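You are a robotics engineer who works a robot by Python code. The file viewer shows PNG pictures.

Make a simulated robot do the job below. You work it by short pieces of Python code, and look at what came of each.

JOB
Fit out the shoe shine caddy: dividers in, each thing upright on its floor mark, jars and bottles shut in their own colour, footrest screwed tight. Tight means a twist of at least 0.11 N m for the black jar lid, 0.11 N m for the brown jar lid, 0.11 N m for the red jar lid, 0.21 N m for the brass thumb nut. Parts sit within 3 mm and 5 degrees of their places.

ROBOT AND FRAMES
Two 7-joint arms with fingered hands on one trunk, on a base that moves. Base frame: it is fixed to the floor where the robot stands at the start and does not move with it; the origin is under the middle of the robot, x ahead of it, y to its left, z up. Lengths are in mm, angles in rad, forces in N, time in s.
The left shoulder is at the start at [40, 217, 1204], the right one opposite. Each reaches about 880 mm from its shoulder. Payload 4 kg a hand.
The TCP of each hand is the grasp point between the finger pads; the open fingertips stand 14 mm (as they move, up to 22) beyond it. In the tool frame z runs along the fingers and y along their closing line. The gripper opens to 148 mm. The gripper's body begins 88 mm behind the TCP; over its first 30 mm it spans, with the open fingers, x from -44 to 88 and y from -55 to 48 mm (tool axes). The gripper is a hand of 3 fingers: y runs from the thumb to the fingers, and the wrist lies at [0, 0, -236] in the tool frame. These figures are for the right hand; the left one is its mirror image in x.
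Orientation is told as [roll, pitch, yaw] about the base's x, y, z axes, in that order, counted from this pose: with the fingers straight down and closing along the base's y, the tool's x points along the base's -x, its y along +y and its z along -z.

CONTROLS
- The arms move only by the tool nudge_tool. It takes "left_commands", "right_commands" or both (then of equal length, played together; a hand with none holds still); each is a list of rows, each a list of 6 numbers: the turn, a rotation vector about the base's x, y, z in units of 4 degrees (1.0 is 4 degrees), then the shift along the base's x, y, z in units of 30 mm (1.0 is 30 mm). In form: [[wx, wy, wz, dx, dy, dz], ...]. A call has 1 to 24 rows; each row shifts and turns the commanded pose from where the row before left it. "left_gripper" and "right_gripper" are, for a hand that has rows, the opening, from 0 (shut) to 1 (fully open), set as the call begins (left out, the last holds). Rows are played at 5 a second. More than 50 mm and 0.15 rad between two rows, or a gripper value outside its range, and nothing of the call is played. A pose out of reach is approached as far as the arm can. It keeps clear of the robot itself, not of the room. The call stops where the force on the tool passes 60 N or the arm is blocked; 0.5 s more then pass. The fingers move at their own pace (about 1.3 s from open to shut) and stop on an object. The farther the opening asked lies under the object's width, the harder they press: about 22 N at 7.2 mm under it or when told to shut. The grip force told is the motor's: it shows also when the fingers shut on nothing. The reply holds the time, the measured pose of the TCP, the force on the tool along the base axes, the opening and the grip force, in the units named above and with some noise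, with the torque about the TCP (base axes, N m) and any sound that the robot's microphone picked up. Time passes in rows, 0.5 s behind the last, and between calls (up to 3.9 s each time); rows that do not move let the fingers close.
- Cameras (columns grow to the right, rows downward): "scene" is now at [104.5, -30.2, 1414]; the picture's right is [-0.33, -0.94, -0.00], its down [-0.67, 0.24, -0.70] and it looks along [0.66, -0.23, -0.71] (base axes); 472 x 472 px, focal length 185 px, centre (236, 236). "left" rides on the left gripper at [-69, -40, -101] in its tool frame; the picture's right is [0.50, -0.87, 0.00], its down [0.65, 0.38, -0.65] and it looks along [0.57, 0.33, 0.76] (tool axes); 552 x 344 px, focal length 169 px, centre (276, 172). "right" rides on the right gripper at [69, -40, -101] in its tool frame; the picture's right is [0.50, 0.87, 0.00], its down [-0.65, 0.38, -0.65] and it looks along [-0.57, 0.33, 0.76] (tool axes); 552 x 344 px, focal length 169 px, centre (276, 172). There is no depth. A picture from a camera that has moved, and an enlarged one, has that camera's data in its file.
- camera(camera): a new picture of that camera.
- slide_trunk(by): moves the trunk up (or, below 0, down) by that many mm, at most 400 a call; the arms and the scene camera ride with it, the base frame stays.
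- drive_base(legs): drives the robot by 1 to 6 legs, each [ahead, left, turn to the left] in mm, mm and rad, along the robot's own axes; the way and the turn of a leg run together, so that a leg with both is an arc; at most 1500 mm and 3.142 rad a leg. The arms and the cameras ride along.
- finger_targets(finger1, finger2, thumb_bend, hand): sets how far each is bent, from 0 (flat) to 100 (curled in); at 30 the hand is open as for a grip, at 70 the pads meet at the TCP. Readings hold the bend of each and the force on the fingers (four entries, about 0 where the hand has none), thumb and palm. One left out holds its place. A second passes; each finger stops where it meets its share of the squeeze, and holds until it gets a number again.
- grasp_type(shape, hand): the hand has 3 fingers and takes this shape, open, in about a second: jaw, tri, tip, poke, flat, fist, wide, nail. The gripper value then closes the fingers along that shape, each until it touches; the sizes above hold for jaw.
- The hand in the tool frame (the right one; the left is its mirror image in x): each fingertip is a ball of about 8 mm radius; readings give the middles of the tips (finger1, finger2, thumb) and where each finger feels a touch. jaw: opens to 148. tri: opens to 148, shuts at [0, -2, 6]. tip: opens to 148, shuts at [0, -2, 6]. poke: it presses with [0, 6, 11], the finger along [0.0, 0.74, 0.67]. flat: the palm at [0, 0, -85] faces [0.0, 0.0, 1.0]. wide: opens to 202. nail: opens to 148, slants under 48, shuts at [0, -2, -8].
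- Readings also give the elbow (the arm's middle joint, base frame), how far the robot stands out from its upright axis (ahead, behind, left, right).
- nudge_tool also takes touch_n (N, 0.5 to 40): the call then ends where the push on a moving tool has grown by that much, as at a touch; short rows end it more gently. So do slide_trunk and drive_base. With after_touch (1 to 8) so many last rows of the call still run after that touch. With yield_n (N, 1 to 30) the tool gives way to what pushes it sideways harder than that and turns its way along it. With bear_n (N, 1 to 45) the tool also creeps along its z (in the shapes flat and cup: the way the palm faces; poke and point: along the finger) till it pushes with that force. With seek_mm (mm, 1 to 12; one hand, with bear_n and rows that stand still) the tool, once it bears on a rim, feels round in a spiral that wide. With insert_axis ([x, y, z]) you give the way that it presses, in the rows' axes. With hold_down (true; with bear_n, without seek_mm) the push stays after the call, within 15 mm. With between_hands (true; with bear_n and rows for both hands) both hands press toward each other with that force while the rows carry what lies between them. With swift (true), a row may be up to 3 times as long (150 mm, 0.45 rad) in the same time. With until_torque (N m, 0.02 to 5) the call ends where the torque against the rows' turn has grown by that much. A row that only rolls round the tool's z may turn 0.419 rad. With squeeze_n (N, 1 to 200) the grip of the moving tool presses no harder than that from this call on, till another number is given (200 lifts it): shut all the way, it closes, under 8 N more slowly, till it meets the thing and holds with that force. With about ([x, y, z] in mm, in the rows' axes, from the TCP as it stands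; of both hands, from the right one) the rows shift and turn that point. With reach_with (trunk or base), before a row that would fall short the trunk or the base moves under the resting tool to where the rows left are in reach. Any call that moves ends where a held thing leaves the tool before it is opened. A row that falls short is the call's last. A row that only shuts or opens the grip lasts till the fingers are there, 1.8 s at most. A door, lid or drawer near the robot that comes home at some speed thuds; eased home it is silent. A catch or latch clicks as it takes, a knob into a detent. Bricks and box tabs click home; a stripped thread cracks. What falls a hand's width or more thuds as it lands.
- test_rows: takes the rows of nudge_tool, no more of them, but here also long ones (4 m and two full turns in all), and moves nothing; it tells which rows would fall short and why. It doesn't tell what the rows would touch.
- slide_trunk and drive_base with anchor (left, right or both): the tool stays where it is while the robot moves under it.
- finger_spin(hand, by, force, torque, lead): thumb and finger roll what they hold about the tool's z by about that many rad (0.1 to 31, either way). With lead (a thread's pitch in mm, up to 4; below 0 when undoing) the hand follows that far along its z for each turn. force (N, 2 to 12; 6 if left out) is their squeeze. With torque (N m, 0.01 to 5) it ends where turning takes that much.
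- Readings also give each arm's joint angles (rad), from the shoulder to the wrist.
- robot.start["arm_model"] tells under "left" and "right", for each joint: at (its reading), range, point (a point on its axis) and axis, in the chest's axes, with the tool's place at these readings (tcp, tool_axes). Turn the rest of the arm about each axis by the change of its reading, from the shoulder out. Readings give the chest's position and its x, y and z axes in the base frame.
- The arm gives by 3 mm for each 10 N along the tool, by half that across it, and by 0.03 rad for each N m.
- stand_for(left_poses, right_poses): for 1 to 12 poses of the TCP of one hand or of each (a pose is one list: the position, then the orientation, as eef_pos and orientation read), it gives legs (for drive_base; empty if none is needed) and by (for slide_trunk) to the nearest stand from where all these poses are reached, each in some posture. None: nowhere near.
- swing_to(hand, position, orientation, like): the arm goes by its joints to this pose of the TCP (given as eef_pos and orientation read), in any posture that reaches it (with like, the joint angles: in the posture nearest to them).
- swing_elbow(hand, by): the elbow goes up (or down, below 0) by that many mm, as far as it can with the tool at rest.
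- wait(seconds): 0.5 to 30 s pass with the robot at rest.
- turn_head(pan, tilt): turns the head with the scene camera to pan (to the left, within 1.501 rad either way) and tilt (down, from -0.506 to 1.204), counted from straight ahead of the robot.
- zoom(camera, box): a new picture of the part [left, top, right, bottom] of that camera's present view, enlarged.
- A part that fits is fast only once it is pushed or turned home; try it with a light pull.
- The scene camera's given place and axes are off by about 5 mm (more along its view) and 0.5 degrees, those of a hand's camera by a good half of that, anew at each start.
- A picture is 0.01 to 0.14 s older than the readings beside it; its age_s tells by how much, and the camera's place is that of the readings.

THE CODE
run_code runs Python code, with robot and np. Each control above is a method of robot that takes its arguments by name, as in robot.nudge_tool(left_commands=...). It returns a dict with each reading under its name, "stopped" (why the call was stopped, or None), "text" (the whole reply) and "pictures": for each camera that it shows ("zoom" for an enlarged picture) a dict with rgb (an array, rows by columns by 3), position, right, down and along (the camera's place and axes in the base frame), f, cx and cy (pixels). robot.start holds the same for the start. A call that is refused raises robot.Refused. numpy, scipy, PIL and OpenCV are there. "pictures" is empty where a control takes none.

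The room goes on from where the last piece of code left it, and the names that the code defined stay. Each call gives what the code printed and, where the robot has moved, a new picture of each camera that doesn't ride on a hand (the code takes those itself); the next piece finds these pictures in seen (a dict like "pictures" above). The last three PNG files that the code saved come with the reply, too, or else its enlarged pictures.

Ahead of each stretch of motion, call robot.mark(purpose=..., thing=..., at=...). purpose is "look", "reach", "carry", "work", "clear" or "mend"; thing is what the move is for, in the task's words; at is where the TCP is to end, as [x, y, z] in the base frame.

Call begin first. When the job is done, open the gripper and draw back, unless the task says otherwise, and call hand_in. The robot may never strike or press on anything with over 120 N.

Request:
begin()

```text
The code runs in /workdir/runs/start0.
time: 0.0
left_eef_pos: [506.6, -27.9, 1102.7]
left_orientation: [0.002, 0.0, 0.001]
left_ft_force: [0.3, -0.2, 0.2]
left_wrist_torque: [0.0, -0.01, 0.02]
left_gripper_width: 147.8
left_finger_force: 0.0
left_shape: jaw
left_bend: [30.0, 30.0, 30.0]
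left_finger forces: [0.0, 0.0, 0.0, 0.0, 0.1, 0.0]
left_fingertips: [[-70.9, 41.2, 6.2], [71.0, 40.1, 5.6], [0.1, -82.2, 5.9]]
left_joint angles: [1.906, 0.117, -1.646, 1.377, -1.876, 1.953, -0.956]
left_elbow: [387.1, 230.1, 1321.9]
right_eef_pos: [361.3, -405.3, 1109.2]
right_orientation: [0.002, 0.003, 0.001]
right_ft_force: [-0.4, -0.3, 0.1]
right_wrist_torque: [-0.03, 0.03, 0.01]
right_gripper_width: 147.8
right_finger_force: 0.1
right_shape: jaw
right_bend: [30.0, 30.0, 30.0]
right_finger forces: [0.1, 0.0, 0.0, 0.0, 0.1, 0.0]
right_fingertips: [[71.4, 41.2, 6.5], [-71.5, 40.8, 4.9], [0.0, -82.9, 6.4]]
right_joint angles: [-0.161, 2.243, 0.117, 2.042, -1.407, 1.447, 1.616]
right_elbow: [104.2, -500.2, 1427.9]
trunk travel left (down, up): [-375.0, 131.0]
robot x, y, heading: [3.4, -1.2, -0.003]
stands out: [600.0, 276.0, 291.0, 583.0]
chest position: [3.9, -2.2, 1204.1]
chest axes: [[1.0, 0.0, -0.004], [0.0, 1.0, 0.0018], [0.004, -0.0018, 1.0]]
head pan, tilt: [-0.337, 0.789]
at 0 s; pictures: scene
```

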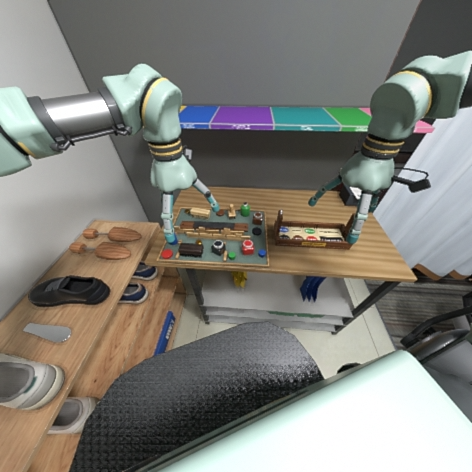

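```python
from PIL import Image
import json
print(robot.start.keys())
print({k:v for k,v in robot.start['pictures']['scene'].items() if k!='rgb'})
def save(p,name,scale=1):
    im=Image.fromarray(p['rgb'])
    if scale!=1: im=im.resize((int(im.width*scale),int(im.height*scale)),Image.LANCZOS)
    im.save(name)
z1=robot.zoom(camera='scene',box=[155,185,275,285])
z2=robot.zoom(camera='scene',box=[262,185,372,275])
for z in (z1,z2):
    print(z['text'])
    print({k:(v if k!='rgb' else v.shape) for k,v in z['pictures']['zoom'].items()})
save(z1['pictures']['zoom'],'z1.png');save(z2['pictures']['zoom'],'z2.png')
print(robot.start['arm_model'])
```

```text
dict_keys(['stopped', 'text', 'time', 'left_eef_pos', 'left_orientation', 'left_ft_force', 'left_wrist_torque', 'left_gripper_width', 'left_finger_force', 'left_shape', 'left_bend', 'left_finger forces', 'left_fingertips', 'left_joint angles', 'left_elbow', 'right_eef_pos', 'right_orientation', 'right_ft_force', 'right_wrist_torque', 'right_gripper_width', 'right_finger_force', 'right_shape', 'right_bend', 'right_finger forces', 'right_fingertips', 'right_joint angles', 'right_elbow', 'trunk travel left (down, up)', 'robot x, y, heading', 'stands out', 'chest position', 'chest axes', 'head pan, tilt', 'pictures', 'arm_model'])
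{'position': array([ 104.5,  -30.2, 1414. ]), 'right': array([-3.306e-01, -9.438e-01, -4.000e-04]), 'down': array([-0.673,  0.236, -0.701]), 'along': array([ 0.6617, -0.2315, -0.7132]), 'f': 184.6, 'cx': 236.0, 'cy': 236.0, 'age_s': 0.091}
3.93 times; it has an f, cx and cy of its own
{'position': array([ 104.5,  -30.2, 1414. ]), 'right': array([-3.306e-01, -9.438e-01, -4.000e-04]), 'down': array([-0.673,  0.236, -0.701]), 'along': array([ 0.6617, -0.2315, -0.7132]), 'f': 726.1, 'cx': 318.6, 'cy': 239.9, 'age_s': 0.091, 'rgb': (472, 472, 3)}
4.29 times; it has an f, cx and cy of its own
{'position': array([ 104.5,  -30.2, 1414. ]), 'right': array([-3.306e-01, -9.438e-01, -4.000e-04]), 'down': array([-0.673,  0.236, -0.701]), 'along': array([ 0.6617, -0.2315, -0.7132]), 'f': 792.2, 'cx': -111.6, 'cy': 261.7, 'age_s': 0.091, 'rgb': (472, 472, 3)}
{'left': {'at': [1.9066, 0.11694, -1.64619, 1.37619, -1.87693, 1.95285, -0.95609], 'range': [[-1.15192, 2.96706], [-0.40143, 2.56563], [-2.56563, 2.56563], [0.03491, 2.51327], [-2.86234, 2.86234], [-2.86234, 2.86234], [-3.00197, 3.00197]], 'point': [[35.2, 148.6, 0.7], [35.2, 218.8, 0.6], [137.8, 231.6, 36.8], [381.3, 231.8, 120.4], [436.0, 156.7, 133.4], [495.1, -22.6, 139.8], [495.5, -22.7, 84.8]], 'axis': [[0.0, -1.0, 0.0018], [-0.3332, 0.0017, 0.9429], [-0.9364, -0.1173, -0.3307], [0.324, 0.073, -0.9432], [-0.3133, 0.949, -0.0341], [0.4958, 0.7087, 0.5018], [-0.0071, 0.0026, 1.0]], 'slides': [False, False, False, False, False, False, False], 'tcp': [496.8, -23.2, -95.8], 'tool_axes': [[-1.0, -0.0001, -0.0071], [-0.0001, 1.0, -0.0026], [0.0071, -0.0026, -1.0]]}, 'right': {'at': [-0.16022, 2.24362, 0.11659, 2.04116, -1.40604, 1.44758, 1.61687], 'range': [[-1.15192, 2.96706], [-0.40143, 2.56563], [-2.56563, 2.56563], [0.03491, 2.51327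], [-2.86234, 2.86234], [-2.86234, 2.86234], [-3.00197, 3.00197]], 'point': [[35.2, -144.2, 1.2], [35.2, -214.4, 1.4], [45.8, -299.9, 69.0], [100.5, -497.4, 224.8], [191.6, -480.2, 210.4], [350.9, -401.1, 146.7], [351.3, -401.2, 91.7]], 'axis': [[0.0, -1.0, 0.0018], [-0.9878, 0.0003, 0.1555], [0.0969, -0.781, 0.617], [0.0058, 0.6204, 0.7843], [0.8432, 0.4185, -0.3373], [-0.0366, 0.864, -0.5021], [0.0069, -0.0019, -1.0]], 'slides': [False, False, False, False, False, False, False], 'tcp': [352.5, -401.5, -89.0], 'tool_axes': [[-1.0, -0.0002, -0.0069], [-0.0002, 1.0, -0.0019], [0.0069, -0.0019, -1.0]]}}
at 0 s; pictures: z1.png, z2.png
```

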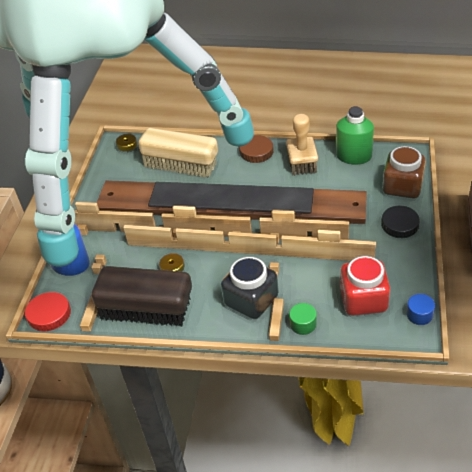

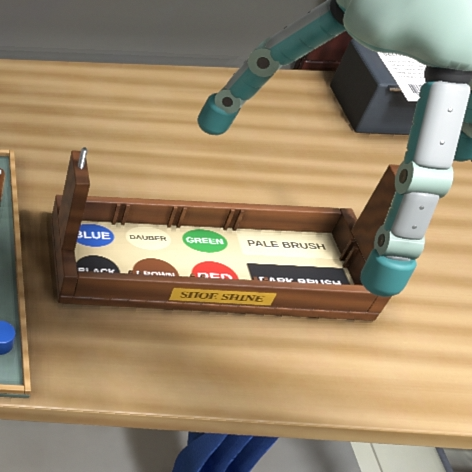

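```python
L0=robot.camera(camera='left')['pictures']['left'];R0=robot.camera(camera='right')['pictures']['right']
S0=robot.camera(camera='scene')['pictures']['scene']
for p in (L0,R0): print({k:(v if k!='rgb' else v.shape) for k,v in p.items()})
save(L0,'l.png',2);save(R0,'r.png',2);save(S0,'s.png',2)
```

```text
{'position': array([ 575.1,  -66.7, 1204.8]), 'right': array([-5.006e-01, -8.657e-01,  7.000e-04]), 'down': array([-0.6538,  0.3787,  0.655 ]), 'along': array([-0.5673,  0.3274, -0.7556]), 'f': 168.8, 'cx': 276.0, 'cy': 172.0, 'age_s': 0.108, 'rgb': (344, 552, 3)}
{'position': array([ 292.1, -444.6, 1210.5]), 'right': array([-0.5001,  0.866 ,  0.0021]), 'down': array([0.6559, 0.3771, 0.6539]), 'along': array([ 0.5655,  0.3284, -0.7566]), 'f': 168.8, 'cx': 276.0, 'cy': 172.0, 'age_s': 0.091, 'rgb': (344, 552, 3)}
at 0 s; pictures: l.png, r.png, s.png
```

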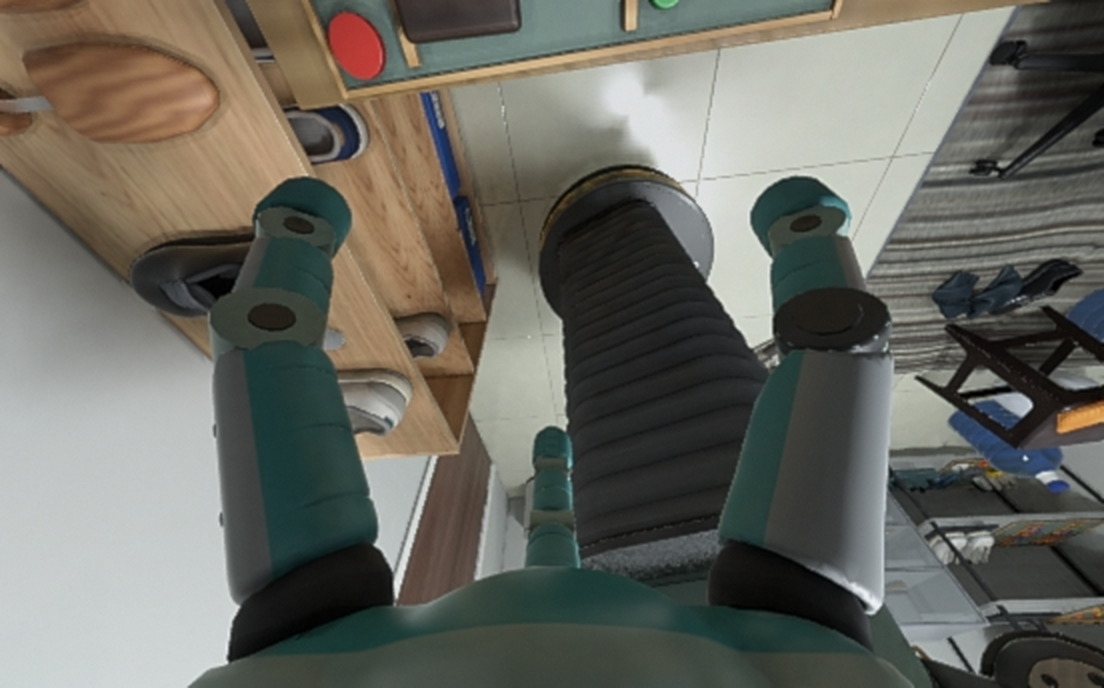

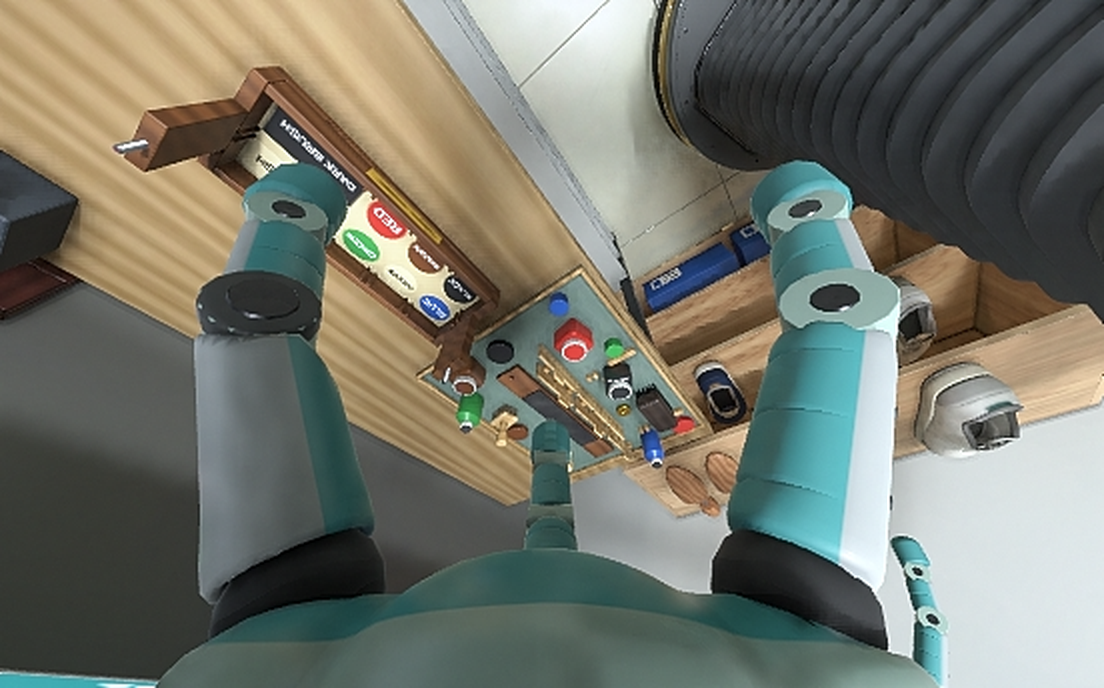

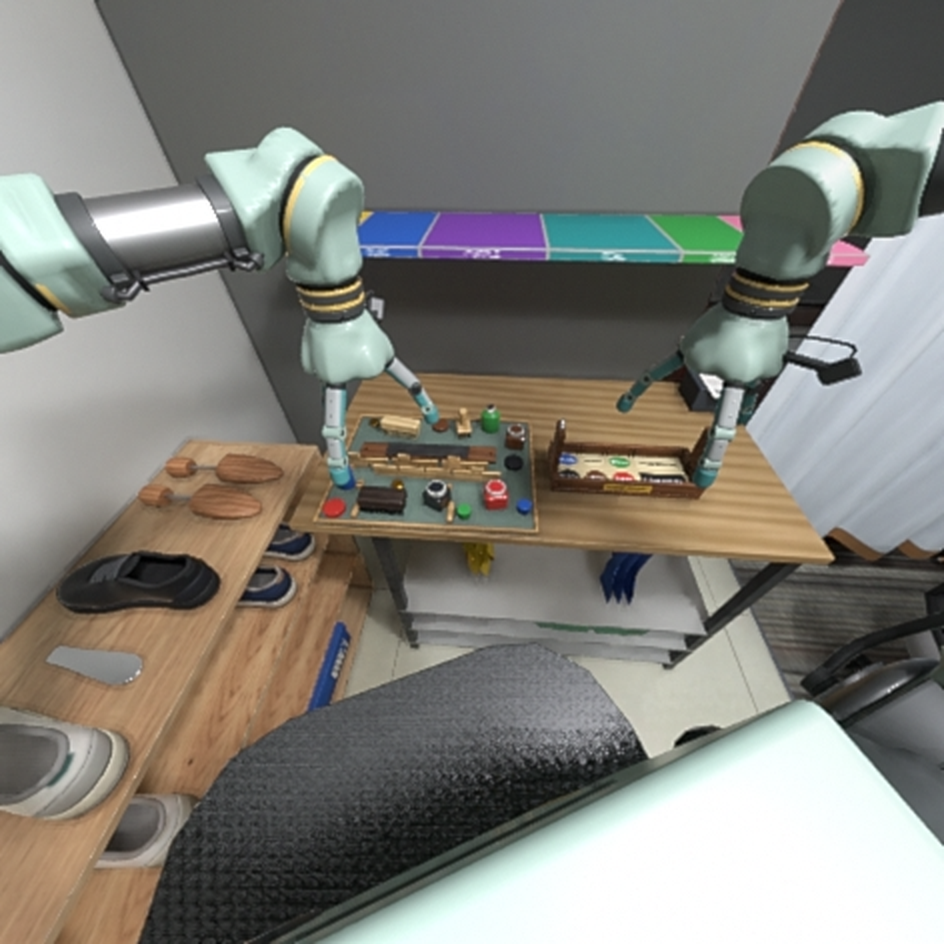

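```python
def zoom(cam,box):
    return robot.zoom(camera=cam,box=list(box))['pictures']['zoom']
Z={}
Z['a']=zoom('scene',[155,198,227,270]);Z['b']=zoom('scene',[202,198,274,270]);Z['c']=zoom('scene',[270,195,360,265])
save(Z['a'],'za.png',2.2);save(Z['b'],'zb.png',2.2);save(Z['c'],'zc.png',2.2)
```

```text
at 0 s; pictures: za.png, zb.png, zc.png
```

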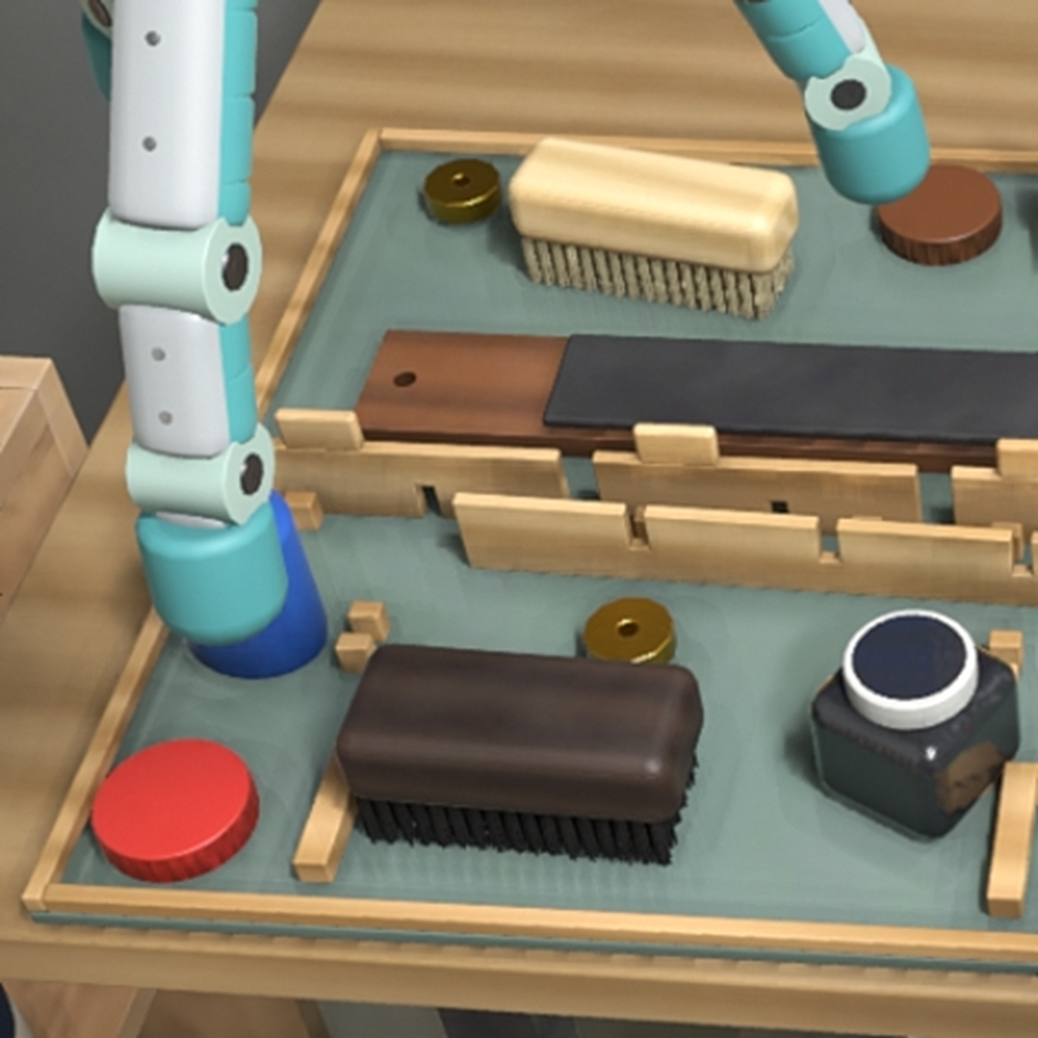

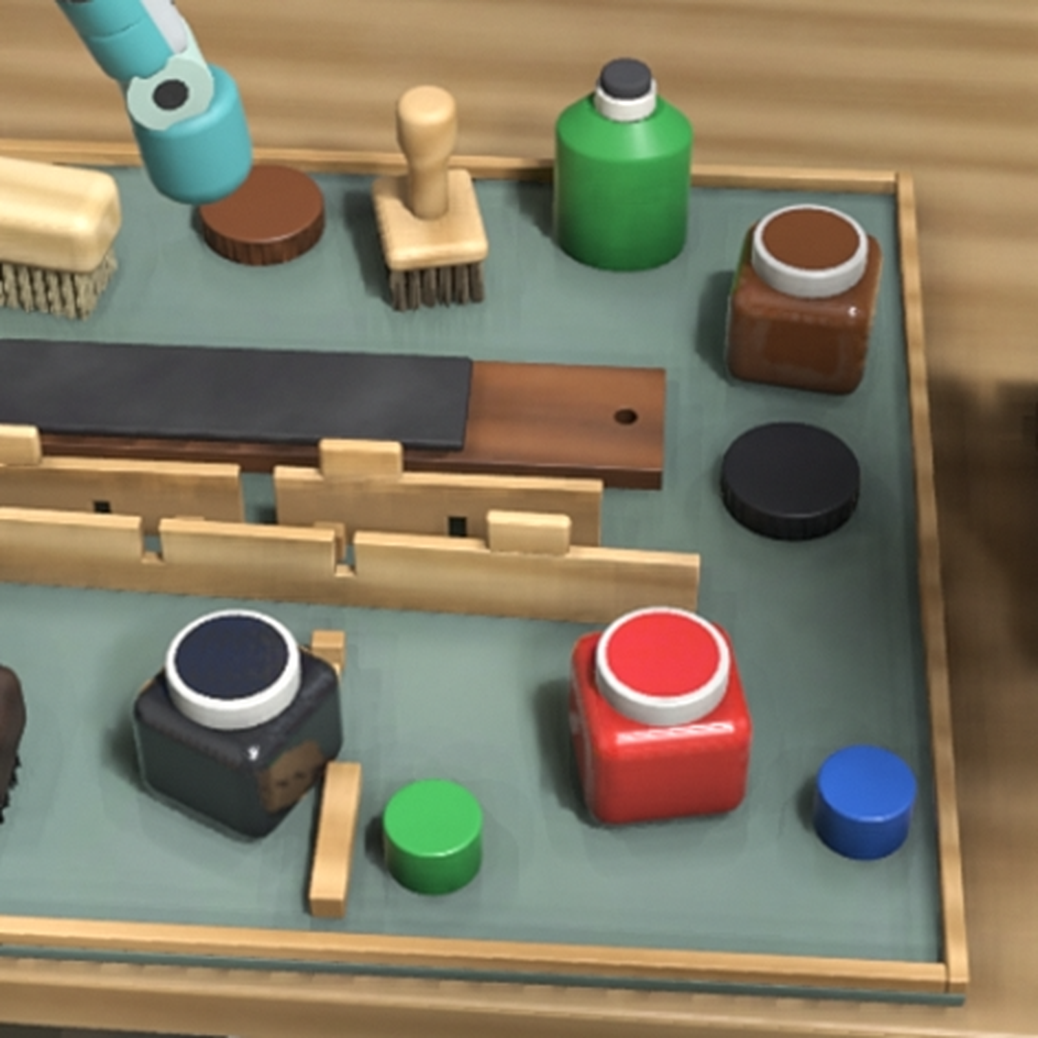

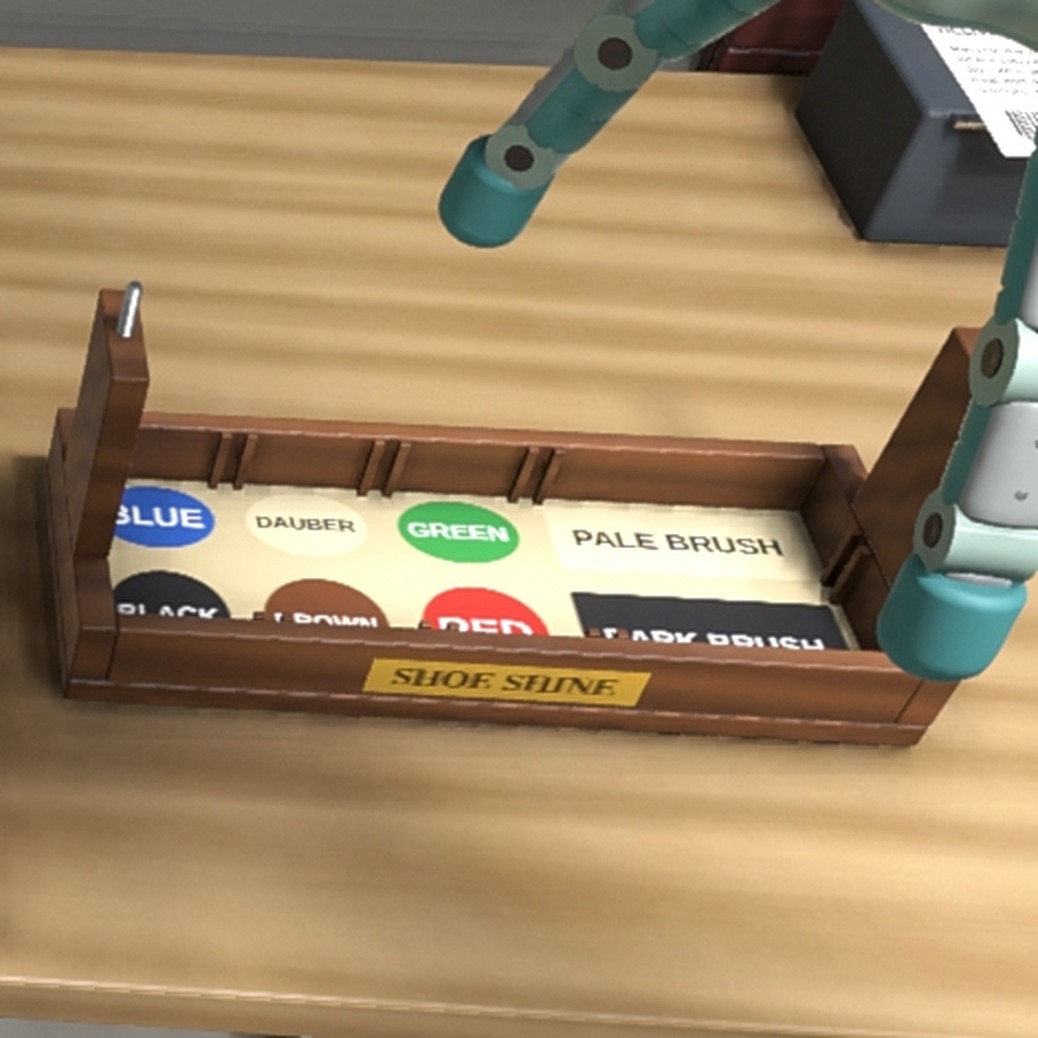

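```python
Z['r1']=zoom('right',[200,125,360,255]);Z['r2']=zoom('right',[50,20,260,200]);Z['l1']=zoom('left',[150,0,430,60])
for k in ('r1','r2','l1'): print(Z[k]['rgb'].shape,Z[k]['f'])
save(Z['r1'],'za.png',2.2);save(Z['r2'],'zb.png',2.2);save(Z['l1'],'zc.png',2.2)
```

```text
(344, 552, 3) 446.8
(344, 552, 3) 322.7
(344, 552, 3) 332.8
at 0 s; pictures: za.png, zb.png, zc.png
```

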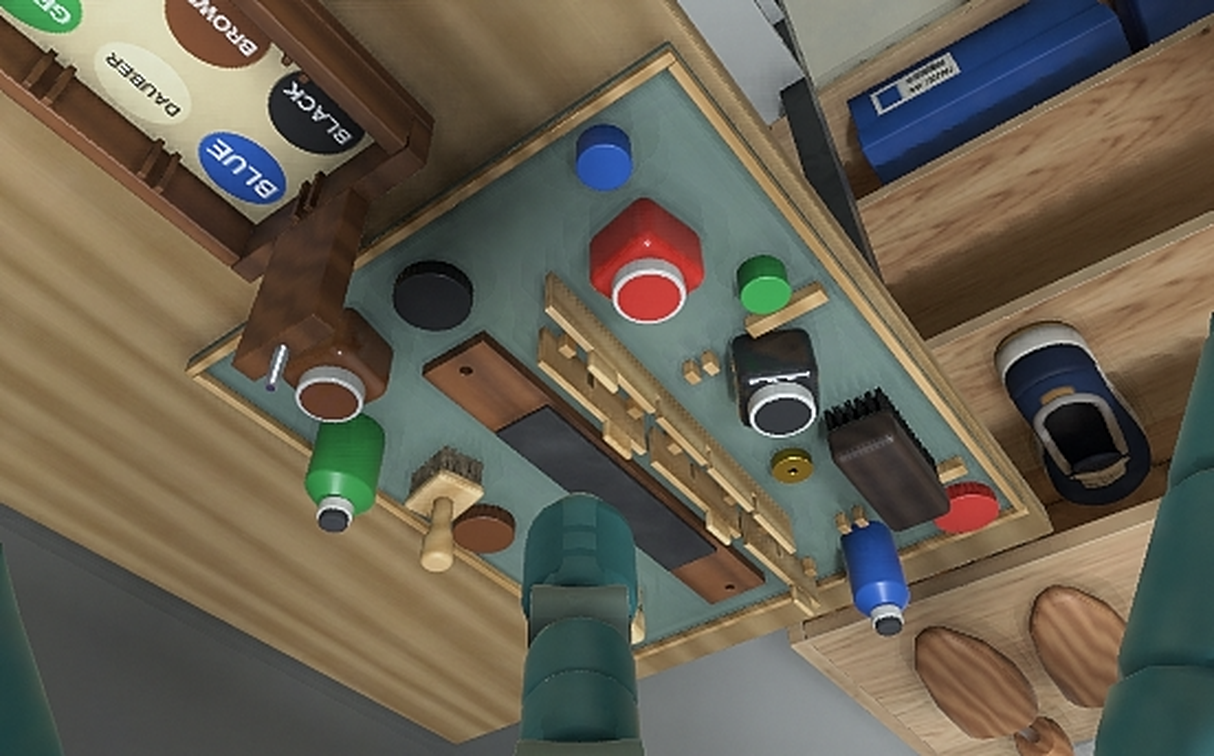

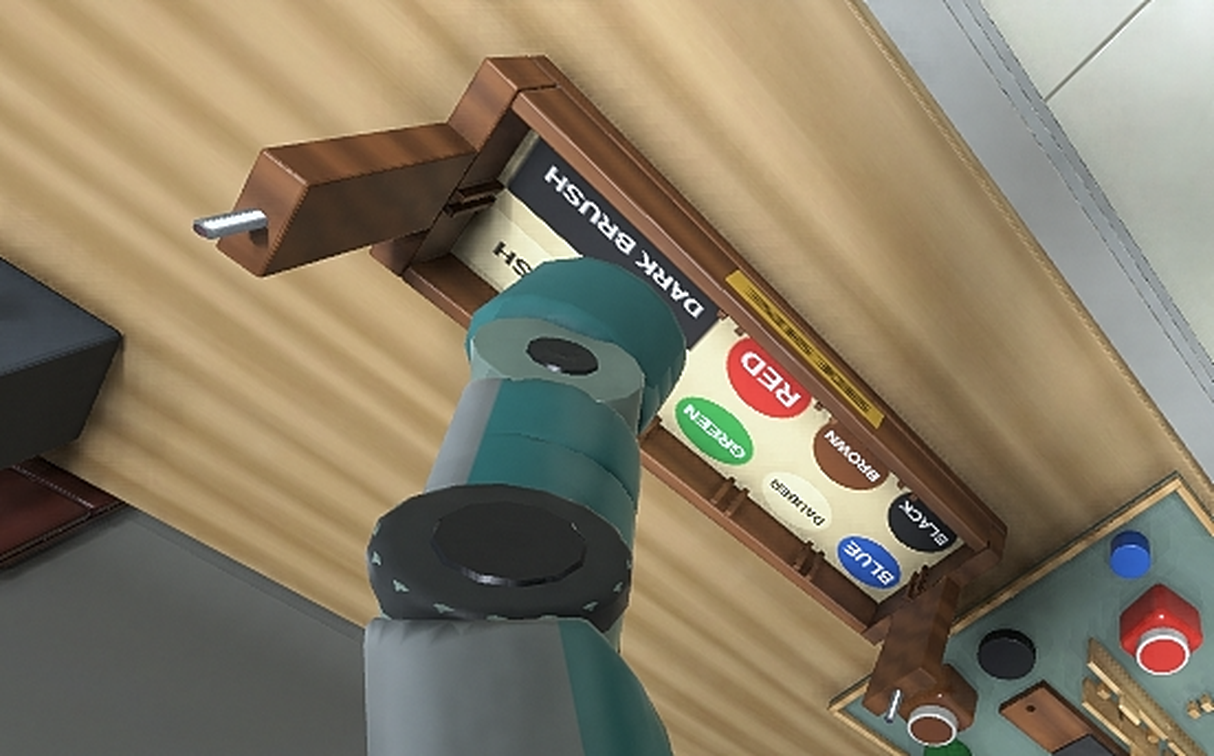

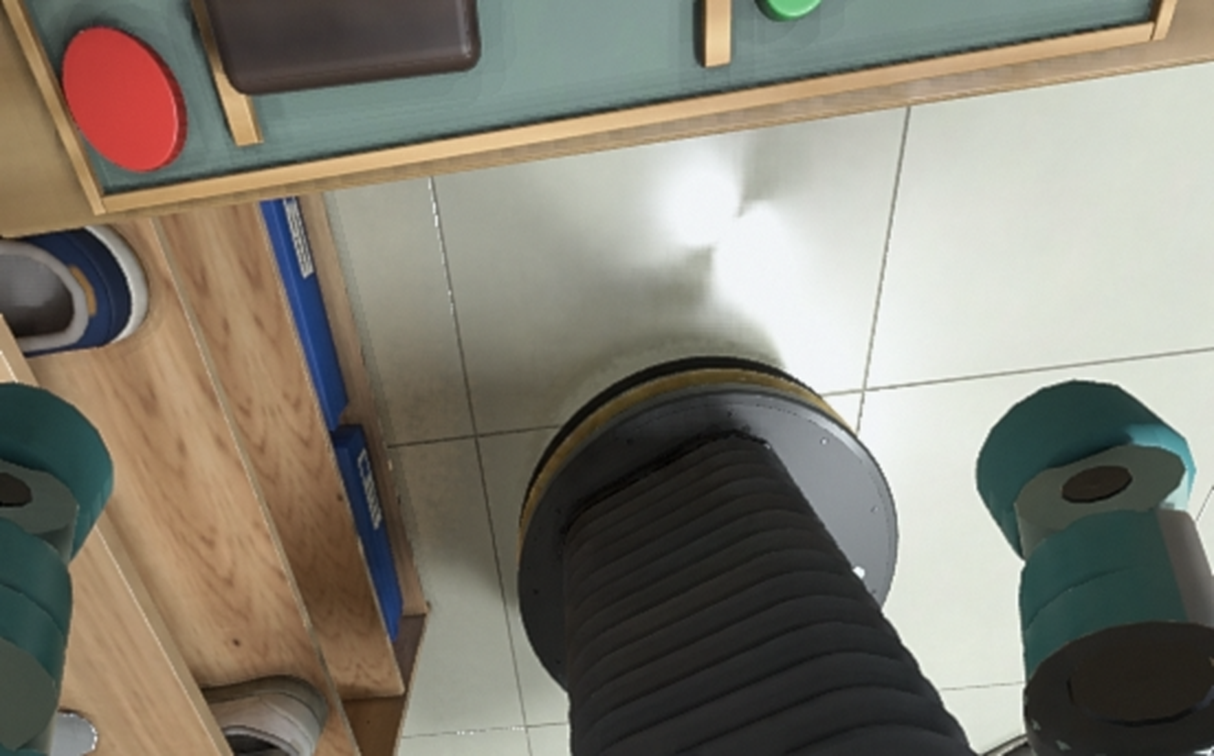

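```python
import cv2
from scipy.spatial.transform import Rotation as Rot
from scipy.optimize import least_squares
np.set_printoptions(precision=1,suppress=True,linewidth=160)
def ray(p,u,v,s=1):
    u=u/s; v=v/s
    d=p['right']*(u-p['cx'])/p['f']+p['down']*(v-p['cy'])/p['f']+p['along']
    return np.array(p['position'],float),d/np.linalg.norm(d)
def proj(p,X):
    X=np.asarray(X,float)-p['position']
    z=X@p['along']
    return np.stack([p['cx']+p['f']*(X@p['right'])/z,p['cy']+p['f']*(X@p['down'])/z],-1)
def onz(p,u,v,z,s=1):
    o,d=ray(p,u,v,s); return o+d*(z-o[2])/d[2]
def tri(obs):
    A=np.zeros((3,3));b=np.zeros(3);rs=[]
    for p,u,v,s in obs:
        o,d=ray(p,u,v,s);M=np.eye(3)-np.outer(d,d);A+=M;b+=M@o;rs.append((o,M))
    X=np.linalg.solve(A,b)
    return X,np.array([np.linalg.norm(M@(X-o)) for o,M in rs])
s=2.2
T={'trayFR':[('b',965,978),('r1',672,52)],'trayBR':[('b',912,172),('r1',188,372)],'trayFL':[('a',25,898),('r1',1030,517),('l1',100,212)],
'holeR':[('b',625,415),('r1',466,370)],'holeL':[('a',405,379),('r1',730,587)],'nut1':[('a',628,628),('r1',793,469)],
'studL':[('c',135,285),('r1',271,388)],'red':[('b',662,655),('r1',649,296)],'black':[('b',233,655),('r1',783,413)],'brown':[('b',810,237),('r1',330,399)],
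'bluecap':[('b',866,779),('r1',604,167)],'greencap':[('b',433,817),('r1',766,293)],'blacklid':[('b',790,467),('r1',433,298)],'brownlid':[('b',262,204),('r1',484,530)],
'redlid':[('a',172,797),('l1',119,99)],'greenb':[('b',626,73),('r1',333,521)],'dauber':[('b',426,100),('r1',436,560)],
'mGREEN':[('c',459,531),('r2',714,431)],'mDAUB':[('c',306,523),('r2',797,501)],'longR':[('b',699,556),('r1',546,307)]}
for k,v in T.items():
    print(k,*tri([(Z[a],u,w,s) for a,u,w in v]))
```

```text
trayFR [ 465.2 -298.   802.2] [4.5 4.5]
trayBR [ 788.2 -434.7  807.9] [7.5 7.5]
trayFL [645.8 125.1 797.9] [4.4 4.4 0.8]
holeR [ 705.1 -289.7  804.8] [6.4 6.4]
holeL [826.5  -8.  801.1] [6.9 6.9]
nut1 [685.1 -57.5 802.7] [6.7 6.7]
studL [ 611.5 -406.8  946.2] [5.6 5.6]
red [ 569.8 -247.1  843.2] [5.4 5.4]
black [ 610.5 -130.7  841.5] [6.6 6.6]
brown [ 723.  -361.2  847. ] [7.2 7.2]
bluecap [ 530.  -296.6  813.8] [5.1 5.1]
greencap [ 560.6 -174.3  809.8] [5.6 5.6]
blacklid [ 661.3 -331.1  806. ] [7.2 7.2]
brownlid [ 854.3 -205.5  802.4] [8.5 8.5]
redlid [664.7  81.  810. ] [0.3 0.3]
greenb [ 804.4 -325.7  866.1] [7.8 7.8]
dauber [ 810.8 -255.   866.9] [8.1 8.1]
mGREEN [ 569.8 -557.6  816.8] [4.6 4.6]
mDAUB [ 596.6 -504.7  812.7] [5.3 5.3]
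longR [ 619.7 -280.4  823.4] [6. 6.]
at 0 s; pictures: none, as the robot has not moved
```

```python
import time
TH=np.radians(-23.1)
def uv2xy(u,v): return np.array([u*np.cos(TH)-v*np.sin(TH),u*np.sin(TH)+v*np.cos(TH)])
def xy2uv(x,y): return np.array([x*np.cos(TH)+y*np.sin(TH),-x*np.sin(TH)+y*np.cos(TH)])
def ortho(p,z,u0,u1,v0,v1,res,grid=100):
    us=np.arange(u1,u0,-res);vs=np.arange(v1,v0,-res)
    V,U=np.meshgrid(vs,us);X=uv2xy(U,V)
    P=np.stack([X[0],X[1],np.full_like(U,z,dtype=float)],-1)
    q=proj(p,P).astype(np.float32)-0.5
    bad=((P-p['position'])@p['along'])<1;q[bad]=-10
    im=cv2.remap(p['rgb'],q[...,0],q[...,1],cv2.INTER_CUBIC)
    if grid:
        for u in np.arange(np.ceil(u0/grid)*grid,u1,grid):
            r=int((u1-u)/res);cv2.line(im,(0,r),(im.shape[1],r),(255,255,0),1);cv2.putText(im,str(int(u)),(2,r-2),0,0.35,(255,0,0),1)
        for v in np.arange(np.ceil(v0/grid)*grid,v1,grid):
            c=int((v1-v)/res);cv2.line(im,(c,0),(c,im.shape[0]),(255,255,0),1);cv2.putText(im,str(int(v)),(c+2,10),0,0.35,(255,0,0),1)
    return im
a=ortho(S0,0,-800,1200,-1400,800,3,200);b=ortho(L0,0,-800,1200,-1400,800,3,200)
Image.fromarray(np.hstack([a,b])).save('a.png')
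a=ortho(R0,0,-800,1200,-1400,800,3,200);b=ortho(S0,795,0,1400,-1100,900,2.1,100)
h=min(a.shape[0],b.shape[0])
Image.fromarray(np.hstack([a[:h],b[:h]])).save('b.png')
for i in range(4):
    p=robot.camera(camera='right');print(p['pictures']['right']['position'],p['pictures']['right']['along']*1000,p.keys())
```

```text
[ 292.1 -444.6 1210.5] [ 565.5  328.4 -756.6] dict_keys(['stopped', 'text', 'taken', 'pictures'])
[ 292.1 -444.6 1210.5] [ 565.5  328.4 -756.6] dict_keys(['stopped', 'text', 'taken', 'pictures'])
[ 292.1 -444.6 1210.5] [ 565.5  328.4 -756.6] dict_keys(['stopped', 'text', 'taken', 'pictures'])
[ 292.1 -444.6 1210.5] [ 565.5  328.4 -756.6] dict_keys(['stopped', 'text', 'taken', 'pictures'])
at 0 s; pictures: a.png, b.png
```

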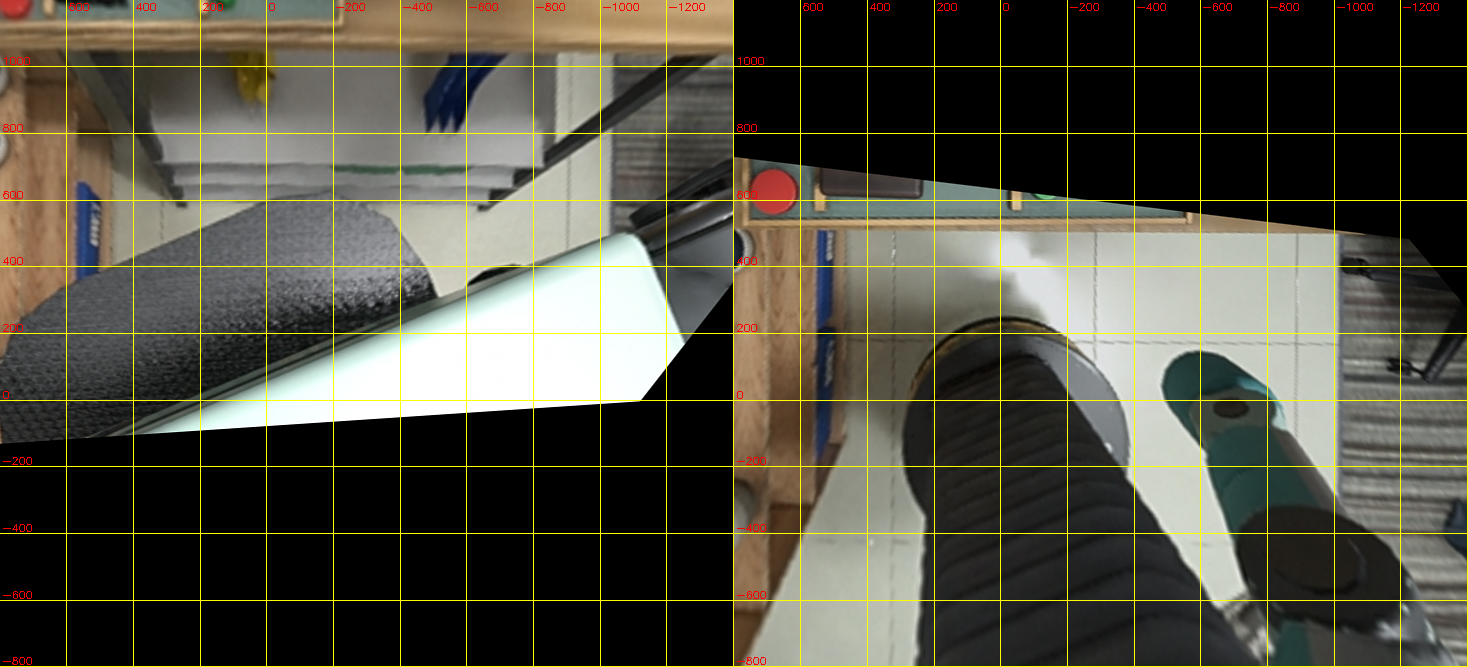

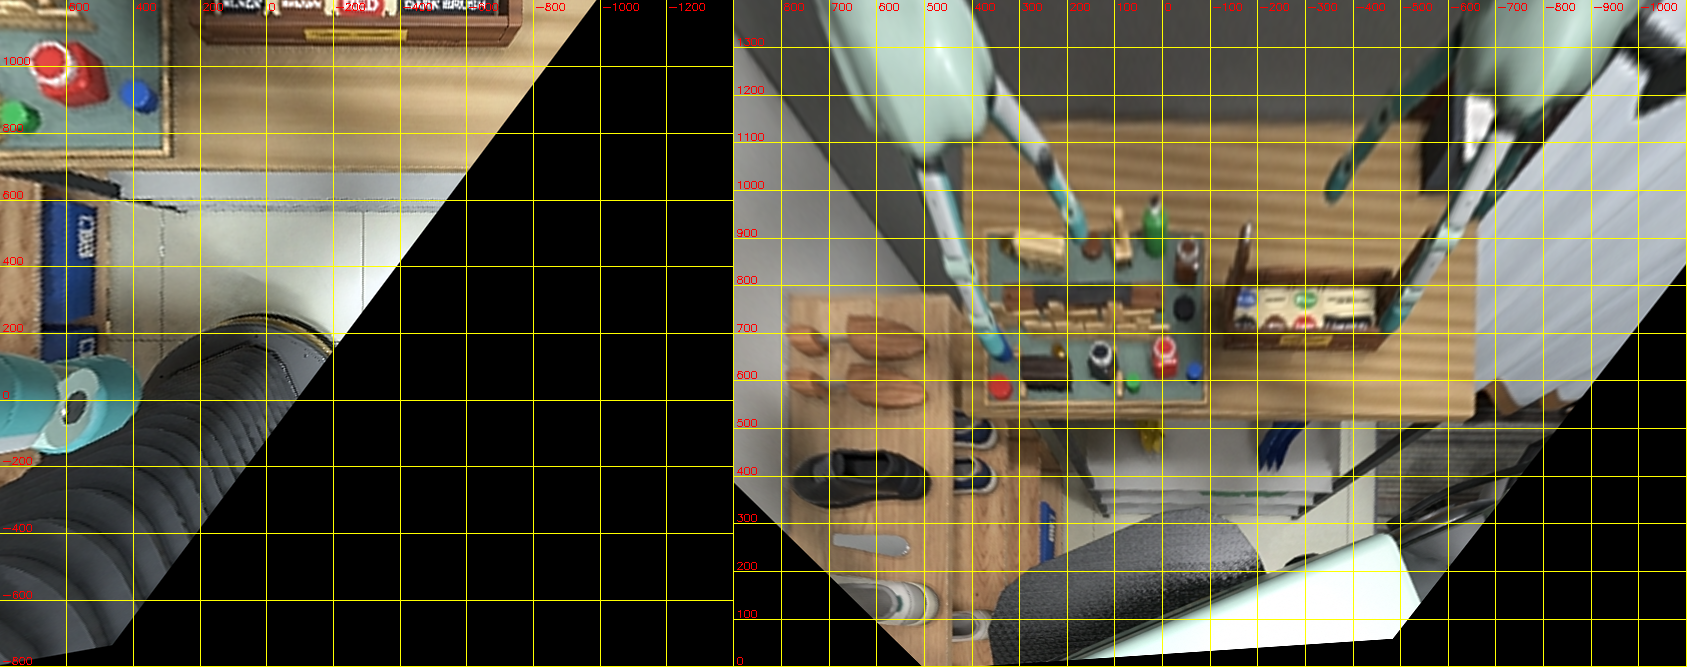

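```python
AM=robot.start['arm_model']
R_DOWN=np.diag([-1.,1,-1])
def Rz(a): return Rot.from_rotvec([0,0,a]).as_matrix()
def rpy2R(o): return Rot.from_euler('xyz',o).as_matrix()@R_DOWN
def R2rpy(R): return Rot.from_matrix(R@R_DOWN.T).as_euler('xyz')
def fk(h,q):
    m=AM[h];R=np.eye(3);t=np.zeros(3);pts=[];axs=[]
    for i in range(7):
        p=np.array(m['point'][i]);a=np.array(m['axis'][i]);a=a/np.linalg.norm(a)
        pts.append(R@p+t);axs.append(R@a)
        Ri=Rot.from_rotvec(a*(q[i]-m['at'][i])).as_matrix()
        t=t+R@(p-Ri@p);R=R@Ri
    return R@np.array(m['tcp'])+t,R@np.array(m['tool_axes']).T,np.array(pts),np.array(axs)
def ik(h,P,R,q0,it=80):
    q=np.array(q0,float);rg=np.array(AM[h]['range']);mid=rg.mean(1)
    for _ in range(it):
        p,Rc,pts,axs=fk(h,q)
        e=np.r_[(P-p)/300,Rot.from_matrix(R@Rc.T).as_rotvec()]
        if np.linalg.norm(e)<1e-3: break
        J=np.vstack([np.cross(axs,p-pts).T/300,axs.T])
        w=np.clip(np.minimum(q-rg[:,0],rg[:,1]-q)/0.3,0.03,1)
        Jw=J*w
        dq=w*(Jw.T@np.linalg.solve(Jw@Jw.T+1e-3*np.eye(6),e))
        dq*=min(1,0.3/np.abs(dq).max());q=np.clip(q+dq,rg[:,0]+.02,rg[:,1]-.02)
    return q,np.linalg.norm(e)
items={'long':(685,60,830),'c1':(705,310,830),'c3':(705,65,830),'red':(621,-4,845),'brown':(807,-49,845),'gcap':(584,60,810),'bluecap':(604,-65,810),'brlid':(866,146,805),'rlid':(580,335,805),'gb':(868,16,850),'pale':(850,245,830),'nut2':(865,320,805),'cBlue':(745,-170,870),'cPale':(745,-380,850),'cDark':(680,-380,850),'studR':(712,-441,945)}
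for ub,vb,hd,zs in [(200,-110,-25,1150),(220,-110,-25,1150),(220,-110,-30,1150),(200,-90,-35,1150),(220,-60,-35,1150),(230,-120,-20,1150)]:
    a=np.radians(hd);sl=np.array([ub,vb,zs])+Rz(a)@[35,218,0];sr=np.array([ub,vb,zs])+Rz(a)@[35,-215,0]
    print(ub,vb,hd,zs,{k:int(np.linalg.norm(np.array(v)+[0,0,236]-sl)) for k,v in items.items()},'R caddy',[int(np.linalg.norm(np.array(items[k])+[0,0,236]-sr)) for k in('cBlue','cPale','studR')])
p,R,pts,axs=fk('left',AM['left']['at']);print(np.linalg.norm(pts[3]-pts[1]),np.linalg.norm(pts[5]-pts[3]))
for qe in (0.035,0.3,0.6,0.9):
    q=list(AM['left']['at']);q[3]=qe;p,R,pts,axs=fk('left',q);print(qe,np.linalg.norm(pts[5]-pts[1]))
```

```text
200 -110 -25 1150 {'long': 371, 'c1': 456, 'c3': 390, 'red': 314, 'brown': 503, 'gcap': 280, 'bluecap': 329, 'brlid': 557, 'rlid': 382, 'gb': 550, 'pale': 559, 'nut2': 604, 'cBlue': 488, 'cPale': 621, 'cDark': 579, 'studR': 644} R caddy [623, 610, 584]
220 -110 -25 1150 {'long': 351, 'c1': 440, 'c3': 370, 'red': 295, 'brown': 483, 'gcap': 262, 'bluecap': 312, 'brlid': 538, 'rlid': 369, 'gb': 531, 'pale': 541, 'nut2': 587, 'cBlue': 470, 'cPale': 608, 'cDark': 567, 'studR': 632} R caddy [604, 590, 565]
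220 -110 -30 1150 {'long': 336, 'c1': 434, 'c3': 355, 'red': 278, 'brown': 466, 'gcap': 247, 'bluecap': 294, 'brlid': 525, 'rlid': 368, 'gb': 514, 'pale': 530, 'nut2': 578, 'cBlue': 451, 'cPale': 589, 'cDark': 549, 'studR': 614} R caddy [620, 609, 584]
200 -90 -35 1150 {'long': 341, 'c1': 434, 'c3': 361, 'red': 285, 'brown': 473, 'gcap': 252, 'bluecap': 302, 'brlid': 529, 'rlid': 366, 'gb': 520, 'pale': 533, 'nut2': 580, 'cBlue': 460, 'cPale': 598, 'cDark': 558, 'studR': 623} R caddy [651, 649, 626]
220 -60 -35 1150 {'long': 324, 'c1': 401, 'c3': 343, 'red': 276, 'brown': 462, 'gcap': 237, 'bluecap': 300, 'brlid': 506, 'rlid': 332, 'gb': 505, 'pale': 505, 'nut2': 549, 'cBlue': 460, 'cPale': 609, 'cDark': 571, 'studR': 637} R caddy [627, 635, 615]
230 -120 -20 1150 {'long': 357, 'c1': 445, 'c3': 377, 'red': 301, 'brown': 489, 'gcap': 267, 'bluecap': 317, 'brlid': 544, 'rlid': 373, 'gb': 537, 'pale': 547, 'nut2': 592, 'cBlue': 476, 'cPale': 612, 'cDark': 571, 'studR': 636} R caddy [581, 561, 534]
366.47817124625584 279.3674283090282
0.035 643.9449311094347
0.3 644.884930962417
0.6 632.5639863477538
0.9 606.3196877556223
at 0 s; pictures: none, as the robot has not moved
```

```python
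import pickle
SZ={'scene':(472,472,80,80),'left':(552,344,94,58),'right':(552,344,94,58)}
V={}
def mosaic(cam,box,name=None,k=6):
    W,H,bw,bh=SZ[cam]
    bw=min(W,int(np.ceil(bw*6/k)));bh=min(H,int(np.ceil(bh*6/k)))
    l,t,r,b=[int(round(x)) for x in box];l=max(l,0);t=max(t,0);r=min(r,W);b=min(b,H)
    f0={'scene':184.6,'left':168.8,'right':168.8}[cam]
    out=np.zeros(((b-t)*k,(r-l)*k,3),np.uint8);res=None
    for y in range(t,b,bh-3):
        for x in range(l,r,bw-3):
            x0=min(max(x-1,0),W-bw);y0=min(max(y-1,0),H-bh)
            z=zoom(cam,[x0,y0,x0+bw,y0+bh])
            if res is None: res=dict(z,f=f0*k,cx=(W/2-l)*k,cy=(H/2-t)*k,cam=cam)
            X0,X1=(x-l)*k,min((x+bw-3-l)*k,out.shape[1]);Y0,Y1=(y-t)*k,min((y+bh-3-t)*k,out.shape[0])
            U,Vv=np.meshgrid(np.arange(X0,X1)+.5,np.arange(Y0,Y1)+.5)
            mx=((U-res['cx'])/res['f']*z['f']+z['cx']-.5).astype(np.float32);my=((Vv-res['cy'])/res['f']*z['f']+z['cy']-.5).astype(np.float32)
            out[Y0:Y1,X0:X1]=cv2.remap(z['rgb'],mx,my,cv2.INTER_CUBIC,borderMode=cv2.BORDER_REPLICATE)
    res['rgb']=out
    if name: V[name]=res;pickle.dump(res,open('v_'+name+'.pkl','wb'))
    return res
t0=time.time()
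mosaic('scene',[140,150,425,290],'s0');mosaic('right',[45,20,365,260],'r0');mosaic('left',[130,0,440,60],'l0')
print(time.time()-t0,[(k,v['rgb'].shape) for k,v in V.items()])
save(V['s0'],'a.png');save(V['r0'],'b.png',0.8)
```

```text
22.906638383865356 [('s0', (840, 1710, 3)), ('r0', (1440, 1920, 3)), ('l0', (360, 1860, 3))]
at 0 s; pictures: a.png, b.png
```

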